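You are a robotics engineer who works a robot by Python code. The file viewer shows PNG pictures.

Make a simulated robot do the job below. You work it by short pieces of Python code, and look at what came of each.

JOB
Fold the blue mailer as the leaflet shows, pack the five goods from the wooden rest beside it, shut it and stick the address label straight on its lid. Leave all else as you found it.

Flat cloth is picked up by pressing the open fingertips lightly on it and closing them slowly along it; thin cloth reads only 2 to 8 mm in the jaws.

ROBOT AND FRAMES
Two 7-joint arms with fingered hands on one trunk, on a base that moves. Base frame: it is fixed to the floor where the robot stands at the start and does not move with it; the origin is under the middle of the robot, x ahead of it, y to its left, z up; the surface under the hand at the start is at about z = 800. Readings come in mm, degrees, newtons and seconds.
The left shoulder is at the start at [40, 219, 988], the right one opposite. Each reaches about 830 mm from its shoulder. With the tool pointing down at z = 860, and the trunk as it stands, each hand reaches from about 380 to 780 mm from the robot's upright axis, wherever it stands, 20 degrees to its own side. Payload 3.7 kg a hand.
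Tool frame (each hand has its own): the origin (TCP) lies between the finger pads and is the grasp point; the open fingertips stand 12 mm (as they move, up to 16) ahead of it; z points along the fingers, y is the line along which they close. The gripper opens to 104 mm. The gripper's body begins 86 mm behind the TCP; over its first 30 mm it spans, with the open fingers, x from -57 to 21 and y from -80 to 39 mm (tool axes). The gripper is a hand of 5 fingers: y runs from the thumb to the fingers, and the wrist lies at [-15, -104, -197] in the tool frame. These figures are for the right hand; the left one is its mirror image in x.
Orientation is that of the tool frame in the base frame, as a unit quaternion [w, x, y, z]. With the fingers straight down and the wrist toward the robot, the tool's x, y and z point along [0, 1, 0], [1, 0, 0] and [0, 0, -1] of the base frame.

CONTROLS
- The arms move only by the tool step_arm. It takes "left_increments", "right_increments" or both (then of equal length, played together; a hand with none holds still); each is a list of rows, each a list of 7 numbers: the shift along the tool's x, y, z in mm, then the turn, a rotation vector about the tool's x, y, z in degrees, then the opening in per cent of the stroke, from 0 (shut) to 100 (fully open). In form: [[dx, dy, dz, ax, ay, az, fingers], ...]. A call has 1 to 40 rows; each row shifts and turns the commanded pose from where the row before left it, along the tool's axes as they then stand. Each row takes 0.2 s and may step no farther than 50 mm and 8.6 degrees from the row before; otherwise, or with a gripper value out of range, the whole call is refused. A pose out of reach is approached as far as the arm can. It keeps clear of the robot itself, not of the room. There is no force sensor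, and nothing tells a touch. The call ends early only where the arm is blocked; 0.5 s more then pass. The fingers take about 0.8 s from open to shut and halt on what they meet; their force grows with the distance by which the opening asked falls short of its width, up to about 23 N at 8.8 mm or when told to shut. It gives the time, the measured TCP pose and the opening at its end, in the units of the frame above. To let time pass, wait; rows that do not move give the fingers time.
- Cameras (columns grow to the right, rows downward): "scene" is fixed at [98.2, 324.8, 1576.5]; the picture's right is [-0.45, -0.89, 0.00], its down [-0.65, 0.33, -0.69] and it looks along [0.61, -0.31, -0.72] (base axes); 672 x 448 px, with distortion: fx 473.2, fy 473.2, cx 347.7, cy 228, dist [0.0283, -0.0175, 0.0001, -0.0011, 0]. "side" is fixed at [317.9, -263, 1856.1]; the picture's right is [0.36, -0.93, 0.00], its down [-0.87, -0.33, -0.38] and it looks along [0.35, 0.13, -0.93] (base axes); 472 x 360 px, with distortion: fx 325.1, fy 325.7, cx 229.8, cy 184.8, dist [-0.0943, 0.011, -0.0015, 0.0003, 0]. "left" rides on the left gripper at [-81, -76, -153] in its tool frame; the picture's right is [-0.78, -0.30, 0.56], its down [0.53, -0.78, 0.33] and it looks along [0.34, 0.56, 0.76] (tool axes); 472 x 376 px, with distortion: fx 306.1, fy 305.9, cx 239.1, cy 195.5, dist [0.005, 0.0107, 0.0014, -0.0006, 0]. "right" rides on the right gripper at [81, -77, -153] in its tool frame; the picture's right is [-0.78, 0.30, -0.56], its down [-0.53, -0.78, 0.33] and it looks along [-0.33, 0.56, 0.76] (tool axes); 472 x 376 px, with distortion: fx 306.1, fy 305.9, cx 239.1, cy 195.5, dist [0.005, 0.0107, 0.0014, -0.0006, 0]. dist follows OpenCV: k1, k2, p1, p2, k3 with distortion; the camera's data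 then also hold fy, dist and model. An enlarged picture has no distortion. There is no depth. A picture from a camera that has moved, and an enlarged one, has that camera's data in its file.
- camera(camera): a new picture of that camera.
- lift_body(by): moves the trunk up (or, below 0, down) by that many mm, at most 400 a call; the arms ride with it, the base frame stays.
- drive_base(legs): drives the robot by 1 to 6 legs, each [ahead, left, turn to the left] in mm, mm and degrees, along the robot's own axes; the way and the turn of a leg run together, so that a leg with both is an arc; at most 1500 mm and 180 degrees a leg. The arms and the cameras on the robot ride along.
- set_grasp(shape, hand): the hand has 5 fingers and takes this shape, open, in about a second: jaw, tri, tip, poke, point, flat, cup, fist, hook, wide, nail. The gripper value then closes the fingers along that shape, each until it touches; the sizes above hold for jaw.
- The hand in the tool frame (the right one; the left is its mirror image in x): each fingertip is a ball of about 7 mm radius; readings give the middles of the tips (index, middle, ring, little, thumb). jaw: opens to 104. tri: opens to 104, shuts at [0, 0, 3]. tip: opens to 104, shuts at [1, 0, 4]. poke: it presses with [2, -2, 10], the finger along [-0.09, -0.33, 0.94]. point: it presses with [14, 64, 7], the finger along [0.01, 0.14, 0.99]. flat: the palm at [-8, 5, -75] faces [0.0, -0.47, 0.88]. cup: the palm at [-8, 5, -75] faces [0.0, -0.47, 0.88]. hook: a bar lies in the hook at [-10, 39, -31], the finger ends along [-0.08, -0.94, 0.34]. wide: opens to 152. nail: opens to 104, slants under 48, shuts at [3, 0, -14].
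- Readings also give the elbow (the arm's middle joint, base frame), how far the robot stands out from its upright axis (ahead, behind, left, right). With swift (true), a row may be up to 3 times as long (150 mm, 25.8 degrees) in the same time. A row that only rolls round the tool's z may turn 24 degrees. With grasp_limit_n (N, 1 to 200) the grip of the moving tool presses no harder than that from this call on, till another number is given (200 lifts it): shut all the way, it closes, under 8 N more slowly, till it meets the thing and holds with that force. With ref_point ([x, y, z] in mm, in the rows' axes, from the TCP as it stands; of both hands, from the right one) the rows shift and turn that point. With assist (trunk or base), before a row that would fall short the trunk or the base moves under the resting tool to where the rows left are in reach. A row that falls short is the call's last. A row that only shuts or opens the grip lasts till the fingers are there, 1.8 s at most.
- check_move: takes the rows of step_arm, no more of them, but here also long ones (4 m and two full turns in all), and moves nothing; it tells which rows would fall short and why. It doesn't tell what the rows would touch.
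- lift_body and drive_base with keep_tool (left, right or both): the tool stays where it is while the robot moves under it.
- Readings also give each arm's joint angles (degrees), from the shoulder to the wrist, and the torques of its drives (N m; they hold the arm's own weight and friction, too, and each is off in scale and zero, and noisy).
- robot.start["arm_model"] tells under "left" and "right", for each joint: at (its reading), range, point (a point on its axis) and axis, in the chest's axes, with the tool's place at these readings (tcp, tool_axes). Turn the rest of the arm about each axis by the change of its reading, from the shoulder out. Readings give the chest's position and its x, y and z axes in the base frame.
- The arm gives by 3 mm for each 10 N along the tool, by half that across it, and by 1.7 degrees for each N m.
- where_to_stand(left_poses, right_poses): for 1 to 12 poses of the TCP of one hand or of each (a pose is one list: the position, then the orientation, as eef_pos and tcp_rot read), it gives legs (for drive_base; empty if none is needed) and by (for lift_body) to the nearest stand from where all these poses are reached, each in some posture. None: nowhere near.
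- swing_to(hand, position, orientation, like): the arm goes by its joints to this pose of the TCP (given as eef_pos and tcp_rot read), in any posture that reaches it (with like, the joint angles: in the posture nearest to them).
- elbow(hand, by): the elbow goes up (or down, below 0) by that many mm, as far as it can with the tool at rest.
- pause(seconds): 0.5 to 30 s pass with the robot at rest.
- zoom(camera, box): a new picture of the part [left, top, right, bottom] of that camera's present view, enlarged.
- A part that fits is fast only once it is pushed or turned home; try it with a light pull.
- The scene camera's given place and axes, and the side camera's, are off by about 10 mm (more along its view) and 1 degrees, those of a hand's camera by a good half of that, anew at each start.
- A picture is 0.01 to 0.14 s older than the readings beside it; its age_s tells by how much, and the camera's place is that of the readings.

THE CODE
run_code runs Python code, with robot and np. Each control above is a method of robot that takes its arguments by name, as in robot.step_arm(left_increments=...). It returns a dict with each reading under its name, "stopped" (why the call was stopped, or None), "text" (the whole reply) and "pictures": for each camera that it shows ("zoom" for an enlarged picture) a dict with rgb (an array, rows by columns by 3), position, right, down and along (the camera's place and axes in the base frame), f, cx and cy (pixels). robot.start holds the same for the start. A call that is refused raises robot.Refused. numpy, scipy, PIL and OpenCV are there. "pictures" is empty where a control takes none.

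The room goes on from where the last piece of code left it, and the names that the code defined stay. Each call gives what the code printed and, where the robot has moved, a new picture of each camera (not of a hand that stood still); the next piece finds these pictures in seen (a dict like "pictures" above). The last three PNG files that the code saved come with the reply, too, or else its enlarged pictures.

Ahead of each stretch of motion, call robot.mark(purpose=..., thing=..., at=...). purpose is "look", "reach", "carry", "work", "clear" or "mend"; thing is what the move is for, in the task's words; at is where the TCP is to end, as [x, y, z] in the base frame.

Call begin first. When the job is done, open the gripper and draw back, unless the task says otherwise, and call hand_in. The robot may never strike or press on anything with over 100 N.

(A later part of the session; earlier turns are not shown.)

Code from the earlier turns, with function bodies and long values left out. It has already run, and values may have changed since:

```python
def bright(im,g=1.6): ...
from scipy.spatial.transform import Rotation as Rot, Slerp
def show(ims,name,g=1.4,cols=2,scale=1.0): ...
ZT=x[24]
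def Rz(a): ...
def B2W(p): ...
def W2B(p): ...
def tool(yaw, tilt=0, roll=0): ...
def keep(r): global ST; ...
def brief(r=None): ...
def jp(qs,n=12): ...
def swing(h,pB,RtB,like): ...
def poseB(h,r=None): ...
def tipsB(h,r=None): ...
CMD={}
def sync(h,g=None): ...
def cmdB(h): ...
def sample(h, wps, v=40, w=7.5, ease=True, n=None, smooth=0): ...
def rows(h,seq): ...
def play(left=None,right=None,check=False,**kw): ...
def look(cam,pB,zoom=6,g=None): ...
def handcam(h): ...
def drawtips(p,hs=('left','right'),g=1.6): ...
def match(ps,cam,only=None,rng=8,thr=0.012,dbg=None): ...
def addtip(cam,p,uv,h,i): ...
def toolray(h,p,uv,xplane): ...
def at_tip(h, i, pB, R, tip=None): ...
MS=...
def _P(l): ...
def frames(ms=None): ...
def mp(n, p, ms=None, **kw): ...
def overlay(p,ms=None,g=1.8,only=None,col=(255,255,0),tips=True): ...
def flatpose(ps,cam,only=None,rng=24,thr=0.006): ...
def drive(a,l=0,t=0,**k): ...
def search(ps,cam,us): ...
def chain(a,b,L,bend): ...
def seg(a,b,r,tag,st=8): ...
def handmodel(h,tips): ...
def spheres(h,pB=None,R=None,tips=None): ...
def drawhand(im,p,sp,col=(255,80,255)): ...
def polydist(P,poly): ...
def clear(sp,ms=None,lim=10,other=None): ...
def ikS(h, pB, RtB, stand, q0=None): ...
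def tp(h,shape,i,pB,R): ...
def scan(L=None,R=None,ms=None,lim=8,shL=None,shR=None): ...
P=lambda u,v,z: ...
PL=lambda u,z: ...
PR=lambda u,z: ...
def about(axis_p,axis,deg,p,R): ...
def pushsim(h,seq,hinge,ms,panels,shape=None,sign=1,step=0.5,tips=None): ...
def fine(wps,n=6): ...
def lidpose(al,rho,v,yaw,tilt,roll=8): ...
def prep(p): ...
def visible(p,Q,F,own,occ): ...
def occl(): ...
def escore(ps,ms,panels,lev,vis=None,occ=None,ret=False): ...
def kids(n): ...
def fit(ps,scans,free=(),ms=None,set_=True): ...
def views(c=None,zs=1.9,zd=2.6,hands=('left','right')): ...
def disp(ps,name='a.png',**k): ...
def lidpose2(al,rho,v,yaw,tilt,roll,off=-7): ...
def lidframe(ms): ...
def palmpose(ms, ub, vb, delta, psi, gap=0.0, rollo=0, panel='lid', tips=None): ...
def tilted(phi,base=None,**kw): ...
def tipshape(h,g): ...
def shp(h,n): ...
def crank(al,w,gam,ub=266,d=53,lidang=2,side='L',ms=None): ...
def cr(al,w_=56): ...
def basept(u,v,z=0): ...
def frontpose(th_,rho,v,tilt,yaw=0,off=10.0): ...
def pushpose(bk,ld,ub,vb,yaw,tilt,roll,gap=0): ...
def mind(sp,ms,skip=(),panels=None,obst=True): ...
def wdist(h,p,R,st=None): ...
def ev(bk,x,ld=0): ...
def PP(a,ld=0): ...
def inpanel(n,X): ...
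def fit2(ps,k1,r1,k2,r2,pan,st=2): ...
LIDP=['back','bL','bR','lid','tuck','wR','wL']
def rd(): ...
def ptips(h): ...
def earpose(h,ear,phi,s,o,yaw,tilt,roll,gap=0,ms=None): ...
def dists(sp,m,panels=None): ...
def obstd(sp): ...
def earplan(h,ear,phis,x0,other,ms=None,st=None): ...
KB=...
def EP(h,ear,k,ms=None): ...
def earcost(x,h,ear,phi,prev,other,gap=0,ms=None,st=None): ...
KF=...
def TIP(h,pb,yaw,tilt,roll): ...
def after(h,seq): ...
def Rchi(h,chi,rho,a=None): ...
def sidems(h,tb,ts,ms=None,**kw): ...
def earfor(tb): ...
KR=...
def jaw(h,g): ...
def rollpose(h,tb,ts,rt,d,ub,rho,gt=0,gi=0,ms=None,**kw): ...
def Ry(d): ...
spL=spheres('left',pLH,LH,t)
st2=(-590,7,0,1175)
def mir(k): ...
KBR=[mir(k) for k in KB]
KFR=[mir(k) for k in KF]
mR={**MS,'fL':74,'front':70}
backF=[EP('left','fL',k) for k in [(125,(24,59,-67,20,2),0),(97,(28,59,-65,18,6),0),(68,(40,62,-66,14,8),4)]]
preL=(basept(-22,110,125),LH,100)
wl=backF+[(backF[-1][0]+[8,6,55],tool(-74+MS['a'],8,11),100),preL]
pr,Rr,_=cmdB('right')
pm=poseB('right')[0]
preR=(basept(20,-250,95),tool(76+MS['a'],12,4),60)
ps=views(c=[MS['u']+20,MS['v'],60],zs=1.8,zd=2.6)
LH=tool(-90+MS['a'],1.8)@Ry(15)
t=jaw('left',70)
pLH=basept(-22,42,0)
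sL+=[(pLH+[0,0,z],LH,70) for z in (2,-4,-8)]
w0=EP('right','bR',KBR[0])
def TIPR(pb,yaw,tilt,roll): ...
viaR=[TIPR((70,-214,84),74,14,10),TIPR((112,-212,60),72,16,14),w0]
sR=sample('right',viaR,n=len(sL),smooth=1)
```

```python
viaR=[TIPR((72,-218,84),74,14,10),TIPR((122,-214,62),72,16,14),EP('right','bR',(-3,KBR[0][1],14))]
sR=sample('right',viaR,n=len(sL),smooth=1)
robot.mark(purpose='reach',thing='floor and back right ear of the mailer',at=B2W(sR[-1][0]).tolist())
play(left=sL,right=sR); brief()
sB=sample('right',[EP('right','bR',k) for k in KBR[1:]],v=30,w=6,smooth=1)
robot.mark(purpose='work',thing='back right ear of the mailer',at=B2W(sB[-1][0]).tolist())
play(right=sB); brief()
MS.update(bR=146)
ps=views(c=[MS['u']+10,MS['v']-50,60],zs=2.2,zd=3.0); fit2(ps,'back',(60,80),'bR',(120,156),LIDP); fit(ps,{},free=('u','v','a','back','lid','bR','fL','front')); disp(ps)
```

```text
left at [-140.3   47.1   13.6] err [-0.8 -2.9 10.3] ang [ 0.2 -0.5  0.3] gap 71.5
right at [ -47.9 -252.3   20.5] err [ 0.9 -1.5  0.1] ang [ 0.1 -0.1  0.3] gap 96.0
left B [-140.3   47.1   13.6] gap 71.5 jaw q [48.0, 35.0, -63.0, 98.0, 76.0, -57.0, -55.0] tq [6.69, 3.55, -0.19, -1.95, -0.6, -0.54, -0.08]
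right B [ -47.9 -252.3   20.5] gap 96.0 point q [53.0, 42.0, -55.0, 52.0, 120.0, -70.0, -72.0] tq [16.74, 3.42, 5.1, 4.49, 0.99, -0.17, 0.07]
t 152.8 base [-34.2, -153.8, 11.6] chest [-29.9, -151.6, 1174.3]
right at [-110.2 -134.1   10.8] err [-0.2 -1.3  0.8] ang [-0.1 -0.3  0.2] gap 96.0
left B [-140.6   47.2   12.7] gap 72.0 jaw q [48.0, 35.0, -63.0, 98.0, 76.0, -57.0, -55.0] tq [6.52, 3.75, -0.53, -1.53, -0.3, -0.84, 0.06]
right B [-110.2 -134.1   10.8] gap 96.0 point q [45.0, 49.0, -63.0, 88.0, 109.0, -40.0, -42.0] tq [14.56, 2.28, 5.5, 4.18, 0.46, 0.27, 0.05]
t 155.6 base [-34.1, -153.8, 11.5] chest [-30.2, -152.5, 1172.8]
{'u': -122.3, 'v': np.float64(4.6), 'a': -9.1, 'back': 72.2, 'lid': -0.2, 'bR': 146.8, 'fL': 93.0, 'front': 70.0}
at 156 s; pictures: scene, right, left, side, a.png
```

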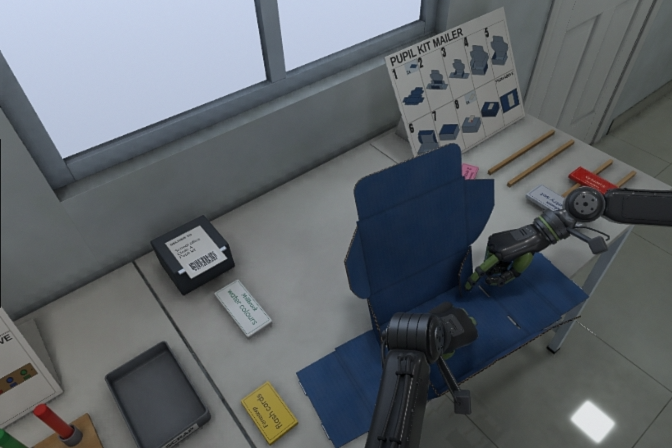

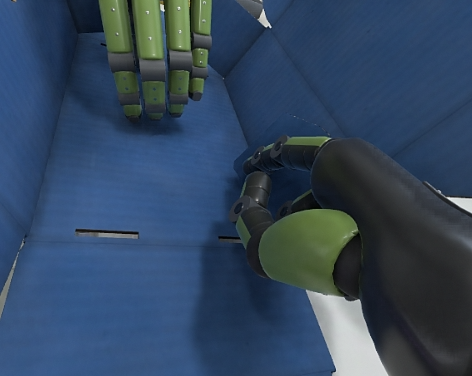

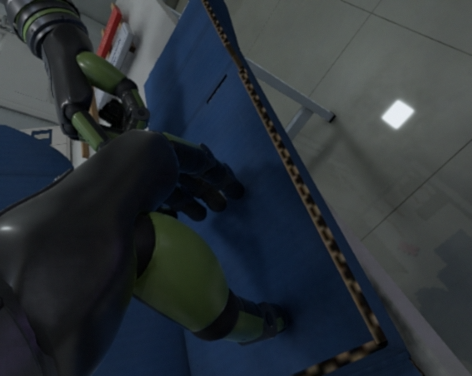

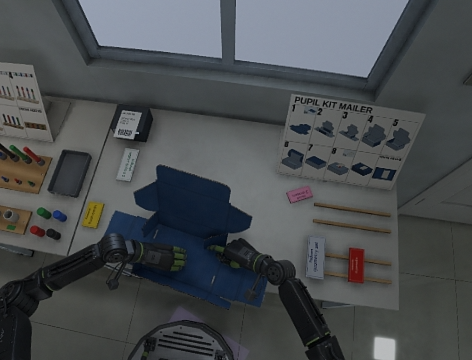

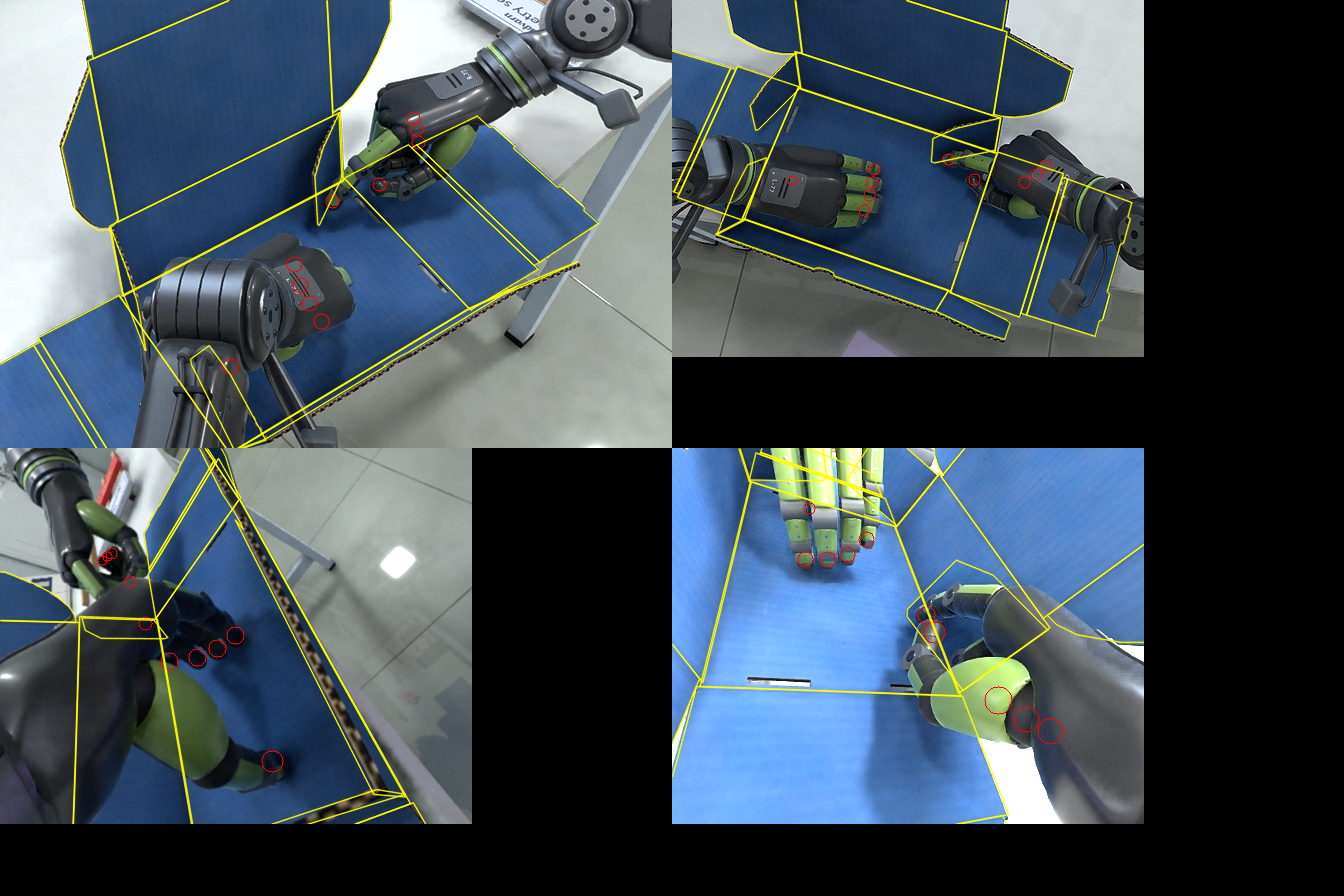

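```python
MS.update(fL=86,u=-123,front=70.5)
backR=[EP('right','bR',mir(k)) for k in [(125,(24,60,-68,13,-12),0),(97,(28,59,-68,13,-8),0),(68,(36,62,-66,13,-2),4)]]
via=[TIPR((-20,-194,56),65,13,-4),TIPR((-88,-222,60),64,13,-8),TIPR((-128,-214,58),64,13,-8)]
KFR[0]=(-8,(60,60,63,13,-9),14)
sA=sample('right',backR+via+[EP('right','fR',k) for k in KFR],v=32,w=6,smooth=1)
F_=fine([cmdB('right')]+sA,2); sim=pushsim('right',F_,'fR',{**MS,'bR':75},['fR'],tips=ptips('right'))
for (m,t),(p,R,g) in list(zip(sim,F_))[1::2]: print(round(m['fR']),t,p.round(0),int(wdist('right',p,R)),{k:v for k,v in clear(spheres('right',p,R,ptips('right')),m,8,spheres('left')).items() if k[:2]!='bR'})
play(right=sA,check=True)
```

```text
-7  [-118. -146.   15.] 467 {}
-7  [-126. -167.   22.] 455 {}
-7  [-133. -193.   28.] 436 {}
-7  [-144. -216.   33.] 413 {}
-7  [-166. -231.   37.] 389 {}
-7  [-195. -243.   40.] 360 {}
-7  [-224. -251.   42.] 334 {}
-7  [-253. -256.   44.] 308 {}
-7  [-282. -255.   44.] 285 {}
-7  [-301. -241.   41.] 268 {}
-7  [-299. -223.   37.] 259 {'fR:i3': 5.8}
8 fR:i3[-146, -178, -9] [-278. -215.   38.] 265 {'fR:i2': 0.6, 'fR:i3': 0.1}
36 fR:i2[-149, -178, -10] [-251. -211.   38.] 284 {'fR:i2': -0.1, 'fR:i3': 1.4}
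60 fR:i3[-122, -176, -8] [-226. -199.   32.] 312 {'fR:i2': 0.6, 'fR:i3': -0.1}
86 fR:i3[-112, -175, -8] [-208. -179.   24.] 331 {'fR:i2': 2.4, 'fR:i3': -0.2}
111 fR:i3[-105, -176, -9] [-198. -156.   19.] 347 {'fR:i2': 3.8, 'fR:i3': 0.0}
130 fR:i3[-103, -178, -9] [-196. -139.   16.] 362 {'fR:i2': 5.0, 'fR:i3': 0.2}
143 fR:i3[-102, -178, -9] [-197. -129.   13.] 377 {'fR:i2': 5.7, 'fR:i3': 0.2}
150 fR:i3[-102, -179, -8] [-198. -123.   12.] 384 {'fR:i2': 5.9, 'fR:i3': 0.0}
every row is in reach
right fingertips at the last pose, as now bent (base frame): [[381.0, -135.0, 832.0], [389.0, -221.0, 866.0], [403.0, -228.0, 869.0], [415.0, -232.0, 873.0], [369.0, -172.0, 849.0]]
at 156 s; pictures: scene, side
```

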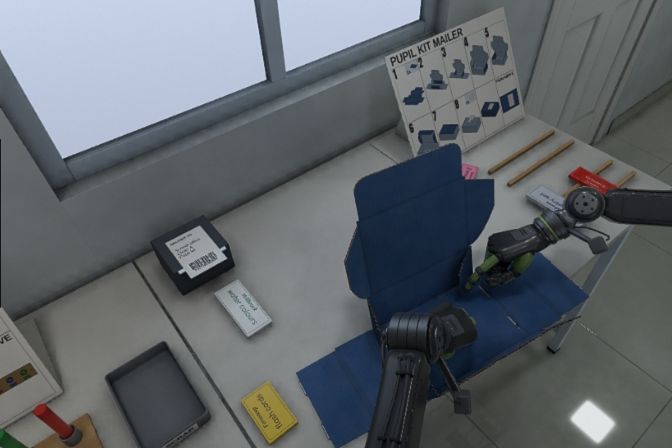

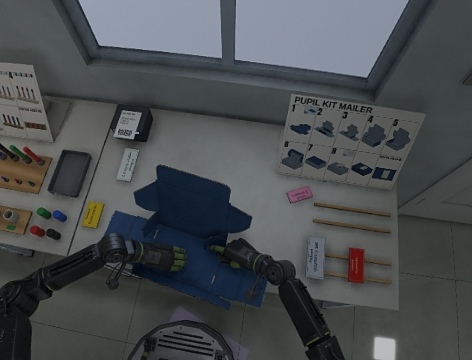

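```python
robot.mark(purpose='work',thing='front right ear of the mailer',at=B2W(sA[-1][0]).tolist())
play(right=sA); brief()
MS.update(bR=75,fR=147)
ps=views(c=[MS['u']-10,MS['v']-70,60],zs=2.2,zd=3.0); fit2(ps,'back',(62,80),'bR',(60,96),LIDP); fit2(ps,'front',(60,78),'fR',(130,156),['front','fR']); fit(ps,{},free=('u','v','a','back','lid','bR','fR','front')); disp(ps)
```

```text
right at [-199.3 -123.8   12.4] err [-1.1 -1.   0.7] ang [ 0.1  0.2 -0.2] gap 0.0
left B [-141.1   47.7   13.2] gap 71.9 jaw q [48.0, 35.0, -63.0, 98.0, 76.0, -57.0, -55.0] tq [6.86, 3.57, -0.2, -1.8, -0.45, -0.55, -0.05]
right B [-199.3 -123.8   12.4] gap 0.0 point q [91.0, 54.0, -134.0, 111.0, 23.0, 6.0, 48.0] tq [12.77, -1.8, 5.12, 2.95, 0.08, 0.34, 0.06]
t 160.0 base [-34.1, -153.8, 11.5] chest [-31.1, -152.2, 1174.0]
{'u': -122.4, 'v': np.float64(4.6), 'a': -9.0, 'back': 71.2, 'lid': -0.8, 'bR': 77.8, 'fR': 150.5, 'front': 74.0}
at 160 s; pictures: scene, right, side, a.png
```

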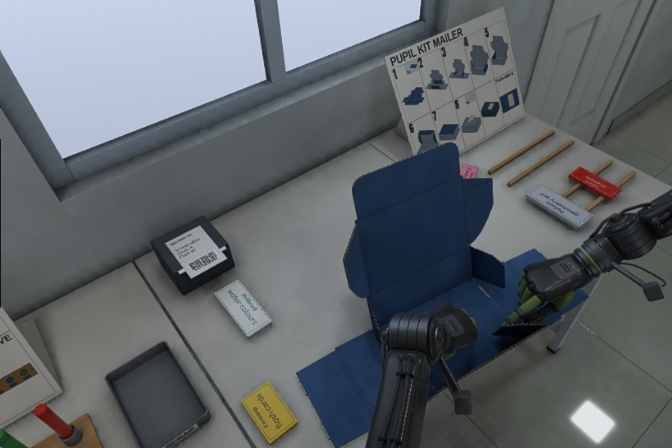

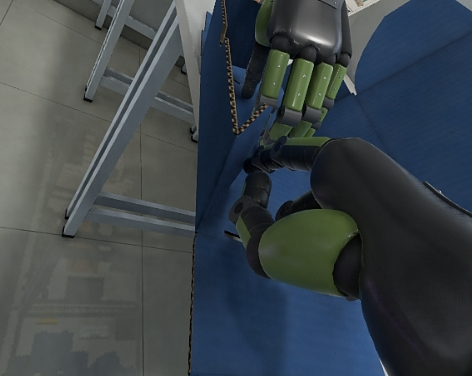

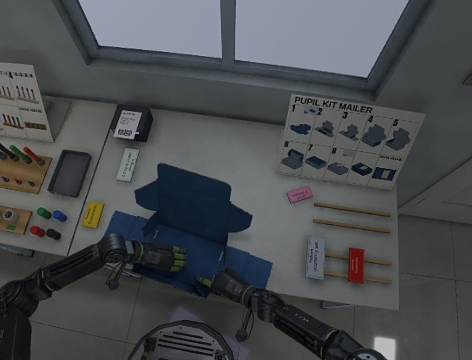

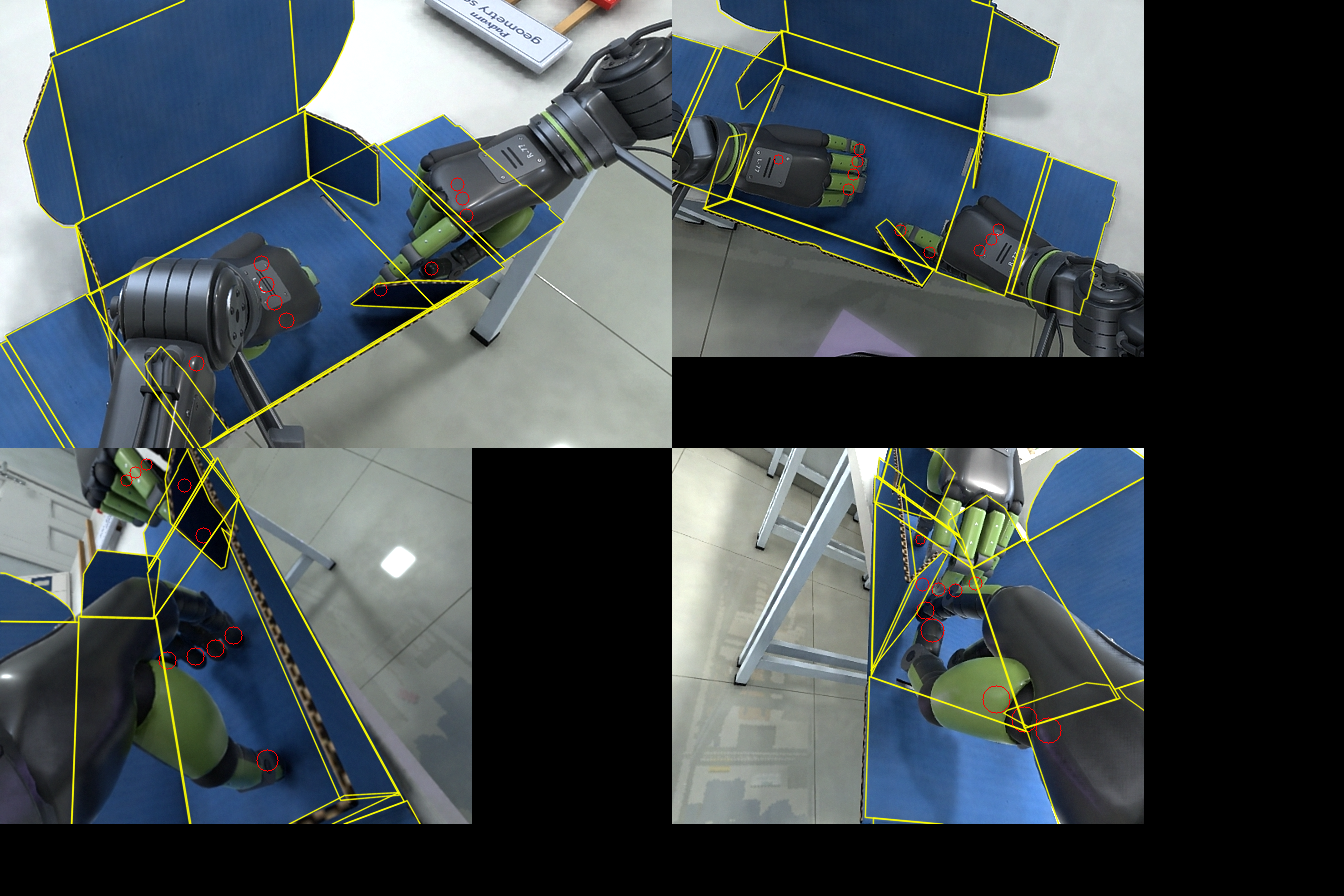

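```python
backF=[EP('right','fR',mir(k)) for k in [(125,(24,59,-67,20,2),0),(97,(28,59,-65,20,6),0),(70,(40,62,-63,18,8),5)]]
mE={**MS,'fR':76}
K0=rollpose('right',*KR[0],ms=mE); R0=K0[1]
pre0=(K0[0]+Rz(np.radians(MS['a']))@[-48,0,-2],R0,100)
sl=Slerp([0,1],Rot.from_matrix([backF[-1][1],R0])); print(np.degrees(Rot.from_matrix(backF[-1][1].T@R0).magnitude()))
via=[(basept(-85,-235,22),sl(0.2).as_matrix(),100),(basept(-118,-235,-8),sl(0.5).as_matrix(),100),(basept(-118,-222,-36),sl(0.8).as_matrix(),100),pre0]
sA=sample('right',backF+via,v=34,w=8,smooth=1); print(len(sA))
for p,R,g in sA: print(p.round(0),int(wdist('right',p,R)),(p+R@[-15,-104,-197]).round(0),{k:v for k,v in clear(spheres('right',p,R,ptips('right')),mE,14,spheres('left')).items()})
print(clear(spheres('right',pre0[0],R0,jaw('right',100)),mE,20))
play(right=sA,check=True)
print(ST['stands out'])
```

```text
123.76280135505549
20
[-196. -131.   13.] 376 [-251. -282.  168.] {'fR:i1': -5.6, 'fR:m1': -2.2, 'fR:m2': -0.1, 'fR:r1': 6.7, 'fR:r2': 10.1, 'fR:l1': 6.9, 'fR:l2': 7.9, 'fR:t2': 1.7, 'fR:t3': -7.7}
[-194. -148.   16.] 358 [-277. -292.  166.] {'fR:i1': -8.3, 'fR:i2': 4.3, 'fR:t3': -5.0}
[-199. -174.   23.] 340 [-298. -306.  174.] {'fR:i1': -1.0, 'fR:i2': -9.0, 'fR:i3': -3.7}
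[-210. -196.   29.] 325 [-316. -319.  182.] {'fR:i2': 8.6, 'fR:i3': 7.1}
[-222. -205.   29.] 321 [-345. -334.  163.] {}
[-232. -210.   25.] 323 [-373. -341.  139.] {}
[-242. -213.   21.] 330 [-398. -343.  114.] {}
[-250. -213.   16.] 341 [-420. -339.   86.] {}
[-257. -212.    9.] 355 [-440. -331.   57.] {}
[-264. -211.    3.] 372 [-457. -319.   29.] {}
[-270. -210.   -4.] 390 [-472. -304.    2.] {}
[-274. -208.  -10.] 410 [-483. -286.  -25.] {}
[-275. -205.  -16.] 430 [-488. -265.  -49.] {}
[-275. -203.  -22.] 450 [-489. -242.  -72.] {}
[-274. -200.  -28.] 470 [-487. -217.  -92.] {}
[-273. -197.  -33.] 489 [-483. -191. -110.] {}
[-270. -195.  -38.] 507 [-474. -165. -125.] {}
[-266. -193.  -43.] 523 [-462. -139. -136.] {}
[-262. -192.  -46.] 537 [-447. -113. -143.] {}
[-259. -191.  -49.] 545 [-438. -100. -146.] {}
{}
every row is in reach
right fingertips at the last pose, as now bent (base frame): [[336.0, -321.0, 799.0], [282.0, -282.0, 732.0], [280.0, -288.0, 717.0], [277.0, -294.0, 707.0], [307.0, -294.0, 780.0]]
[490.0, 337.0, 462.0, 547.0]
at 160 s; pictures: scene, side
```

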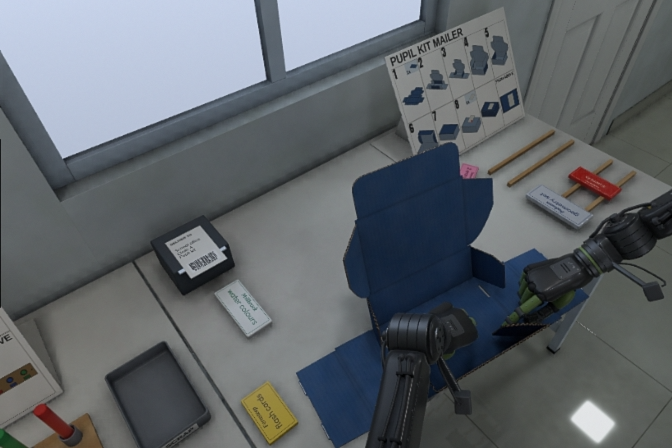

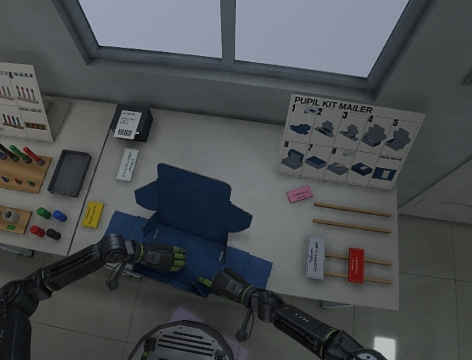

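```python
robot.mark(purpose='reach',thing='right side panel of the mailer',at=B2W(K0[0]).tolist())
play(right=sA); keep(robot.set_grasp(shape='jaw',hand='right')); CMD['right'][2]=100; brief()
MS.update(fR=76)
ps=views(c=[MS['u']-30,MS['v']-120,30],zs=2.2,zd=3.0); fit2(ps,'front',(62,80),'fR',(62,96),['front','fR']); fit(ps,{},free=('u','v','a','back','lid','bR','fR','front','oR')); disp(ps)
```

```text
right at [-259.3 -191.9  -50.1] err [-0.3 -1.3 -1.1] ang [ 0.1 -0.   0.2] gap 95.8
left B [-140.7   48.7   13.5] gap 70.8 jaw q [48.0, 35.0, -64.0, 98.0, 77.0, -56.0, -55.0] tq [6.86, 3.89, -0.32, -1.29, -0.33, -0.69, 0.07]
right B [-259.1 -191.9  -50.1] gap 97.4 jaw q [-17.0, -8.0, -10.0, 61.0, 33.0, 86.0, 31.0] tq [2.2, -3.45, -1.01, 5.46, -0.73, 0.6, -0.04]
t 167.7 base [-34.1, -153.8, 11.5] chest [-33.1, -150.1, 1174.6]
{'u': -122.4, 'v': np.float64(4.6), 'a': -9.0, 'back': 71.2, 'lid': -0.8, 'bR': 78.0, 'fR': 80.8, 'front': 70.8, 'oR': 0.2}
at 168 s; pictures: scene, right, side, a.png
```

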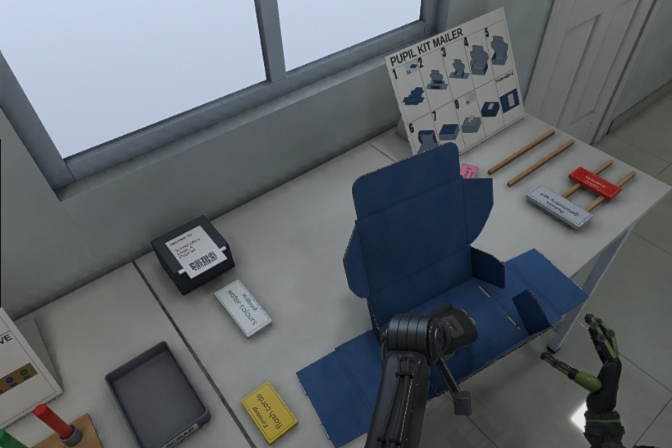

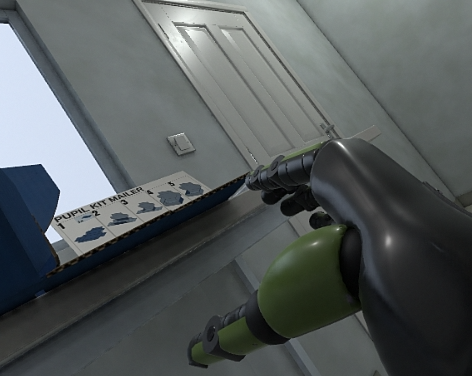

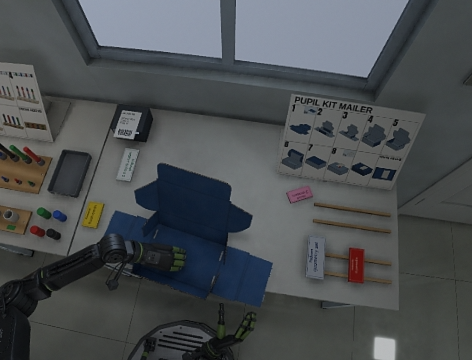

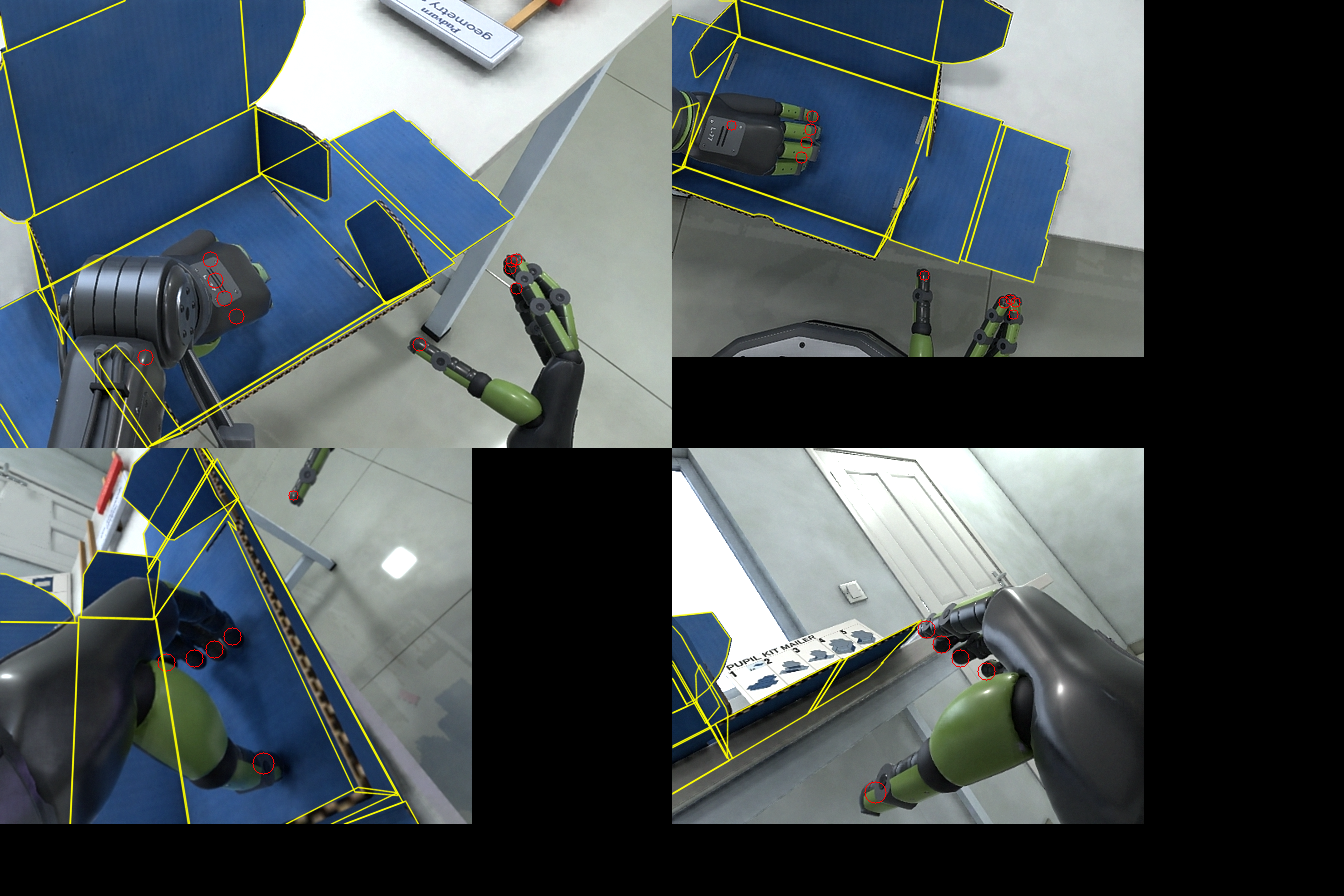

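```python
def earfor(tb): return float(np.interp(tb,[0,62,78,90],[79,79,85,90]))
def RP(h,k,**kw):
    p,R,g,m,chi=rollpose(h,*k,**kw); return (p,R,g)
KR=[(0,0,58,35,-54,10,58,13),(15,8,58,35,-54,10,38,2),(35,18,58,35,-53,12,10,0),(52,22,58,36,-50,16,0,0),(70,25,58,38,-45,24,0,0),(88,30,58,42,-38,34,0,0),(90,55,58,45,-32,46,0,0),(90,80,58,45,-28,56,0,0)]
s1=sample('right',[RP('right',k) for k in KR[:6]],v=20,w=5,smooth=1); print(len(s1))
for p,R,g in s1:
    sp=spheres('right',p,R,jaw('right',g)); c=clear(sp,MS,14,spheres('left'))
    print(p.round(0),round(g),(p+R@jaw('right',g)[0]).round(0),(p+R@jaw('right',g)[4]).round(0),{k:v for k,v in c.items()})
play(right=s1,check=True)
```

```text
20
[-247. -192.  -49.] 92 [-251. -235.  -14.] [-237. -147.  -77.] {'iR:i3': 12.1}
[-230. -195.  -48.] 76 [-233. -230.  -17.] [-222. -157.  -72.] {'iR:i2': 10.6, 'iR:i3': 8.8}
[-216. -198.  -42.] 61 [-218. -227.  -16.] [-209. -166.  -62.] {'iR:i2': 2.0, 'iR:i3': 3.5}
[-212. -200.  -29.] 60 [-213. -226.   -0.] [-205. -170.  -52.] {'iR:i1': 8.6, 'iR:i2': -5.0, 'iR:i3': -7.5, 'iR:m1': 5.6, 'iR:m2': -2.2, 'iR:m3': -0.7, 'iR:r2': 12.0, 'iR:r3': 13.5, 'table:t3': 11.6}
[-212. -201.  -11.] 60 [-213. -224.   19.] [-205. -173.  -37.] {'iR:i3': 11.3, 'iR:m1': 8.6, 'iR:m2': 4.2, 'iR:m3': -1.2, 'iR:r1': 4.7, 'iR:r2': -9.0, 'iR:r3': -7.3, 'iR:l2': 5.4, 'iR:l3': 6.9, 'table:t3': 8.4}
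[-211. -198.    7.] 57 [-212. -219.   38.] [-205. -173.  -19.] {'oR:t2': 13.5, 'oR:t3': 8.8, 'tR:t3': 13.5, 'iR:r1': 13.2, 'iR:r2': 11.2, 'iR:r3': 6.8, 'iR:l2': -1.0, 'iR:l3': -6.6, 'table:t3': 8.2}
[-210. -193.   26.] 54 [-210. -211.   56.] [-204. -169.   -0.] {'oR:t2': -4.6, 'oR:t3': -9.0, 'tR:t3': 7.9, 'iR:l3': 13.1, 'table:t3': 7.4}
[-208. -186.   42.] 50 [-208. -202.   72.] [-202. -165.   16.] {'oR:t2': -4.4, 'oR:t3': -1.1}
[-206. -178.   55.] 50 [-205. -191.   85.] [-200. -159.   28.] {'oR:t2': 5.6, 'oR:t3': 9.1}
[-203. -170.   64.] 49 [-203. -180.   95.] [-198. -153.   36.] {'oR:t2': 12.0}
[-201. -163.   70.] 49 [-200. -171.  103.] [-196. -149.   41.] {}
[-199. -158.   74.] 50 [-198. -163.  107.] [-195. -145.   44.] {}
[-197. -152.   78.] 50 [-196. -155.  112.] [-193. -142.   46.] {}
[-195. -147.   82.] 51 [-193. -146.  116.] [-191. -139.   49.] {}
[-193. -141.   84.] 51 [-191. -138.  118.] [-190. -136.   51.] {'fR:t3': 11.2}
[-190. -135.   86.] 52 [-188. -129.  121.] [-188. -133.   52.] {'fR:t2': 12.9, 'fR:t3': 7.4}
[-188. -129.   88.] 53 [-186. -121.  122.] [-186. -129.   53.] {'fR:t2': 10.6, 'fR:t3': 3.6}
[-185. -123.   90.] 54 [-183. -112.  123.] [-184. -126.   54.] {'fR:t2': 8.3, 'fR:t3': -0.2}
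[-183. -118.   91.] 55 [-181. -104.  124.] [-182. -124.   56.] {'fR:t2': 6.8, 'fR:t3': -3.1}
[-182. -114.   92.] 55 [-179.  -99.  125.] [-181. -122.   57.] {'fR:t2': 4.8, 'fR:t3': -5.7}
every row is in reach
right fingertips at the last pose, as now bent (base frame): [[394.0, -164.0, 948.0], [405.0, -177.0, 953.0], [412.0, -192.0, 958.0], [407.0, -215.0, 957.0], [398.0, -197.0, 836.0]]
at 170 s; pictures: scene, side
```

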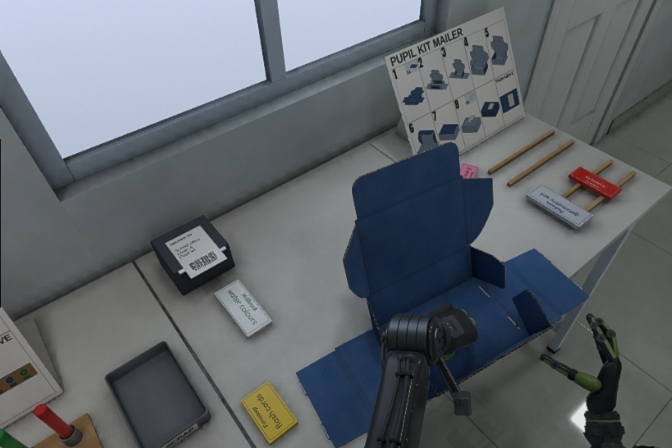

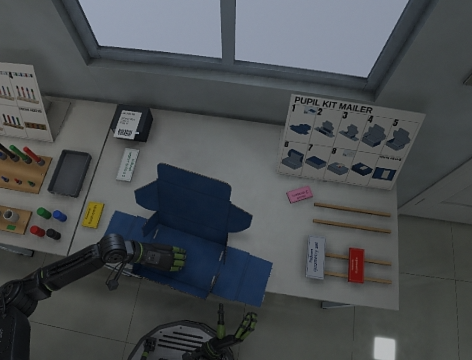

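```python
robot.mark(purpose='work',thing='right side wall of the mailer',at=B2W(s1[-1][0]).tolist())
play(right=s1[:11]); brief()
MS.update(oR=55,tR=10,iR=10)
SR=['oR','tR','iR']
def fitside(ps,S_,r1,r2,st=3):
    occ=occl(); ps=[p if 'G' in p else prep(p) for p in ps]; best=None; pan=['o'+S_,'t'+S_,'i'+S_]
    for a in np.arange(r1[0],r1[1]+.1,st):
        for b in np.arange(r2[0],r2[1]+.1,st*1.5):
            m={**MS,'o'+S_:a,'t'+S_:b/2,'i'+S_:b/2}; s_=escore(ps,m,pan,1,occ=occ)
            if best is None or s_>best[0]: best=(s_,a,b)
    MS.update({'o'+S_:float(best[1]),'t'+S_:float(best[2]/2),'i'+S_:float(best[2]/2)})
ps=views(c=[MS['u']-30,MS['v']-120,60],zs=2.4,zd=3.2); fitside(ps,'R',(40,70),(0,45)); fit(ps,{},free=('u','v','a','oR','iR','bR','fR','front','back')); disp(ps)
```

```text
right at [-202.  -163.9   67.7] err [-0.9 -0.8 -2.6] ang [ 0.1  0.1 -0.1] gap 51.9
left B [-140.5   48.4   13.5] gap 70.9 jaw q [48.0, 35.0, -64.0, 98.0, 77.0, -56.0, -55.0] tq [7.01, 3.47, -0.37, -1.29, -0.42, -0.74, 0.08]
right B [-202.  -163.9   67.7] gap 51.9 jaw q [-14.0, 16.0, -31.0, 89.0, 40.0, 74.0, -10.0] tq [4.82, -1.09, -0.31, 6.74, -0.89, 0.41, 0.04]
t 172.5 base [-34.1, -153.8, 11.5] chest [-32.0, -150.7, 1174.6]
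{'u': -123.0, 'v': np.float64(4.0), 'a': -8.8, 'oR': 55.8, 'iR': 8.8, 'bR': 77.8, 'fR': 83.2, 'front': 68.8, 'back': 70.8}
at 173 s; pictures: scene, right, side, a.png
```

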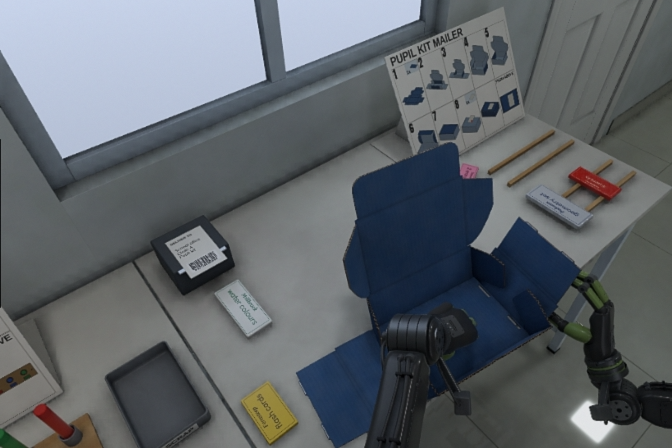

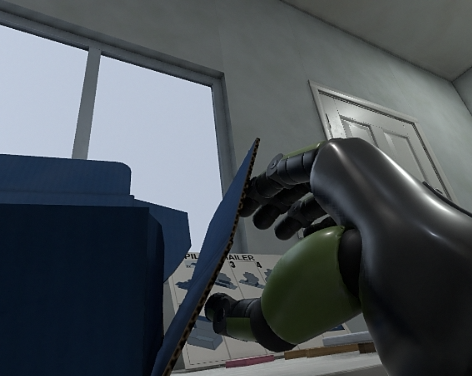

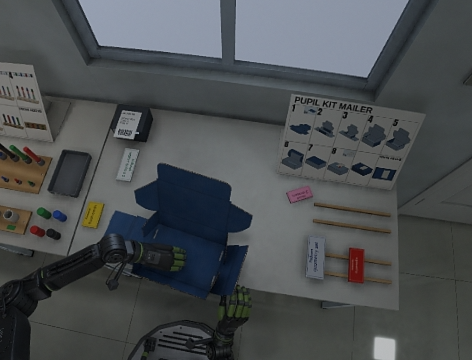

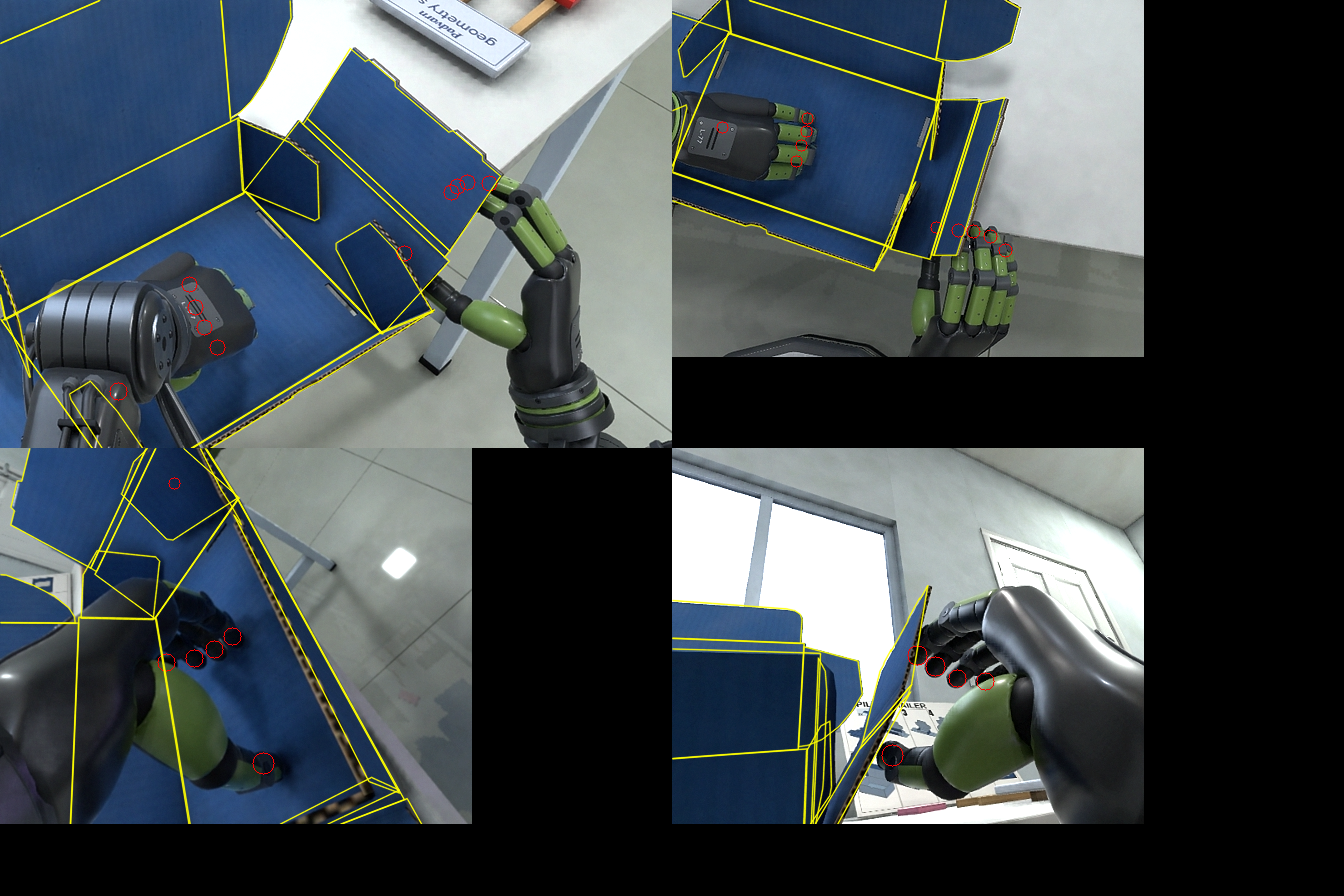

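```python
K2=[(70,25,58,38,-45,24,0,0),(87,32,58,42,-38,34,0,0),(90,50,58,44,-33,44,0,0),(90,68,58,45,-29,52,0,0)]
s2=sample('right',[RP('right',k) for k in K2],v=16,w=5.5,smooth=1); print(len(s2))
play(right=s2); brief()
MS.update(oR=90,tR=34,iR=34,fR=90,bR=90)
ps=views(c=[MS['u']-20,MS['v']-90,70],zs=2.6,zd=3.4); fitside(ps,'R',(81,96),(50,86)); fit(ps,{},free=('u','v','a','oR','tR','iR','front','back')); disp(ps)
```

```text
15
right at [-171.7 -101.3   86.3] err [-1.9 -2.   0.9] ang [ 0.1 -0.4  0.1] gap 58.0
left B [-140.7   48.7   12.7] gap 71.3 jaw q [48.0, 35.0, -64.0, 98.0, 77.0, -56.0, -55.0] tq [6.53, 3.11, -0.27, -1.43, -0.27, -0.62, 0.01]
right B [-171.7 -101.3   86.3] gap 58.0 jaw q [10.0, 57.0, -47.0, 115.0, 26.0, 15.0, -6.0] tq [7.55, 5.05, 3.85, 5.14, -0.05, 0.1, 0.01]
t 175.9 base [-34.1, -153.8, 11.5] chest [-32.0, -151.8, 1173.4]
{'u': -122.7, 'v': np.float64(2.4), 'a': -8.9, 'oR': 98.2, 'tR': 27.2, 'iR': 25.2, 'front': 66.5, 'back': 68.5}
at 176 s; pictures: scene, right, side, a.png
```

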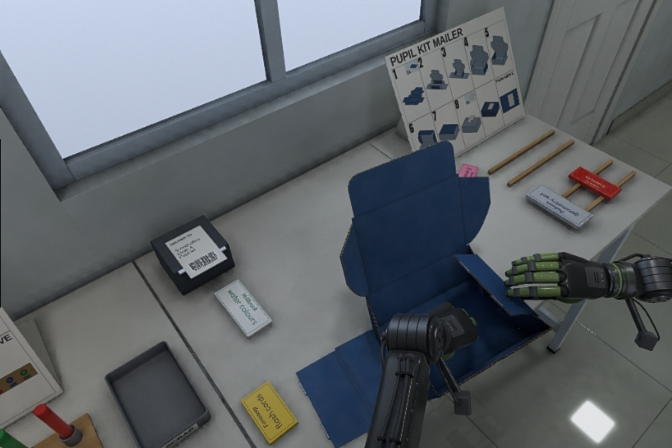

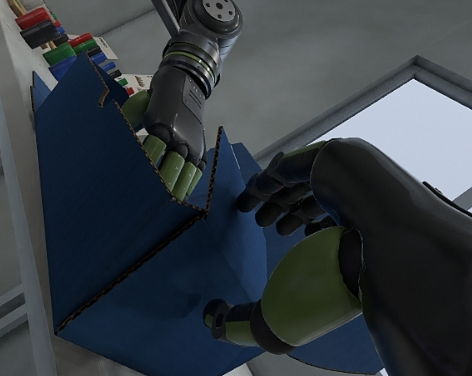

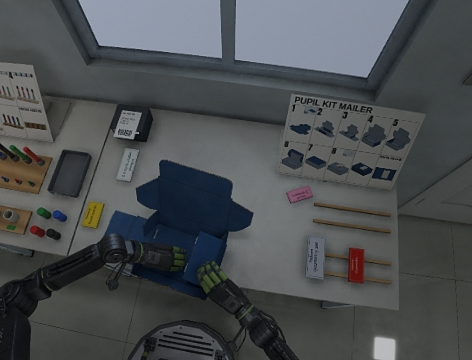

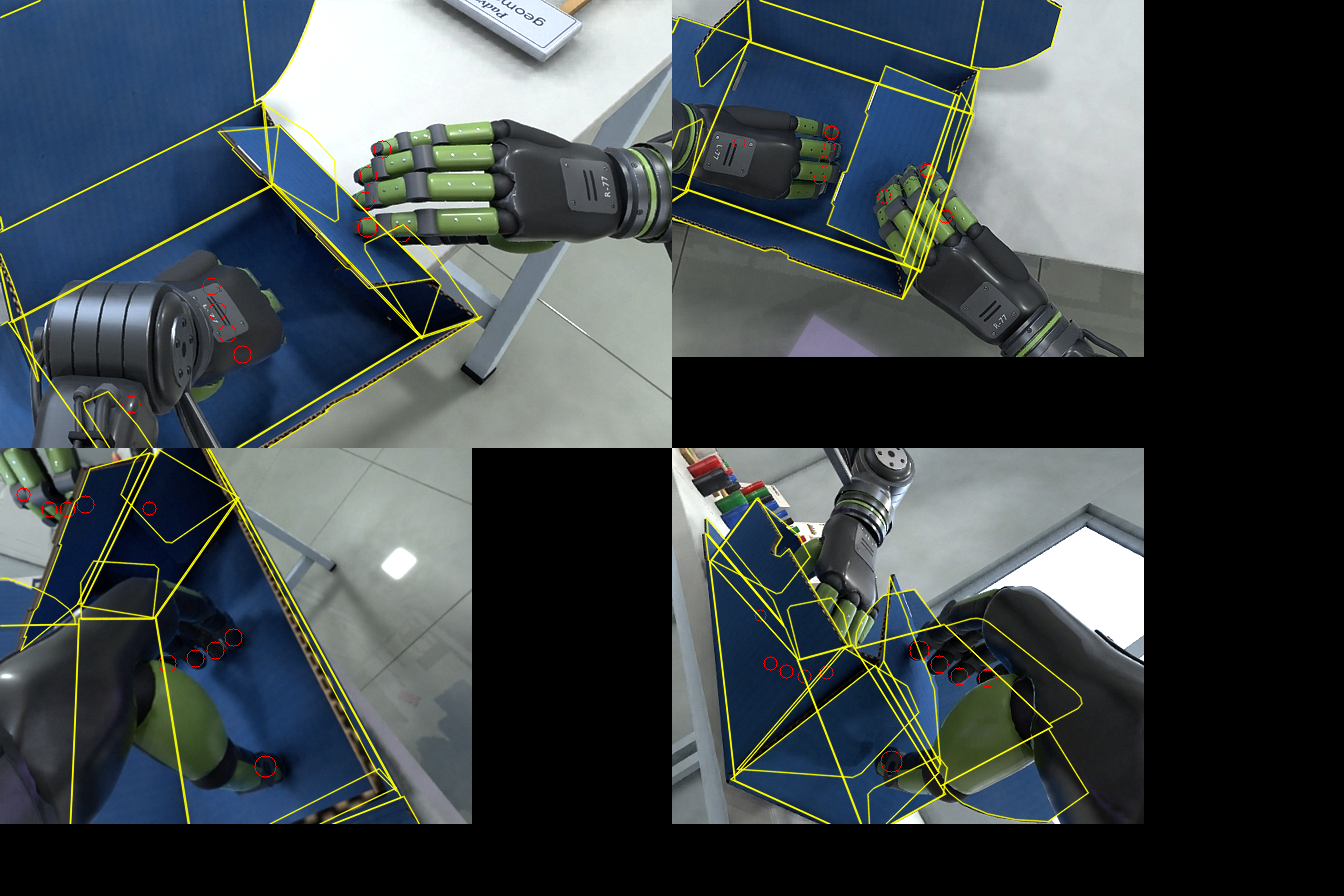

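```python
c=basept(0,-110,70)
p1=look('scene',c,5); p2=look('side',c,6); p3=look('left',basept(-20,-105,60),2.2); p4=look('right',basept(-75,-112,70),2.5)
fit([p1,p2,p3,p4],{'fR':(85,130),'bR':(85,130)},free=('oR','tR','iR','front','back'))
show([bright(p['rgb'],2.4) for p in (p1,p2,p3,p4)],'b.png',g=1)
disp([p1,p2,p3,p4],g=2.4)
```

```text
{'fR': 130.0, 'bR': 84.8, 'oR': 98.2, 'tR': 27.0, 'iR': 23.2, 'front': 68.5, 'back': 68.2}
at 176 s; pictures: b.png, a.png
```

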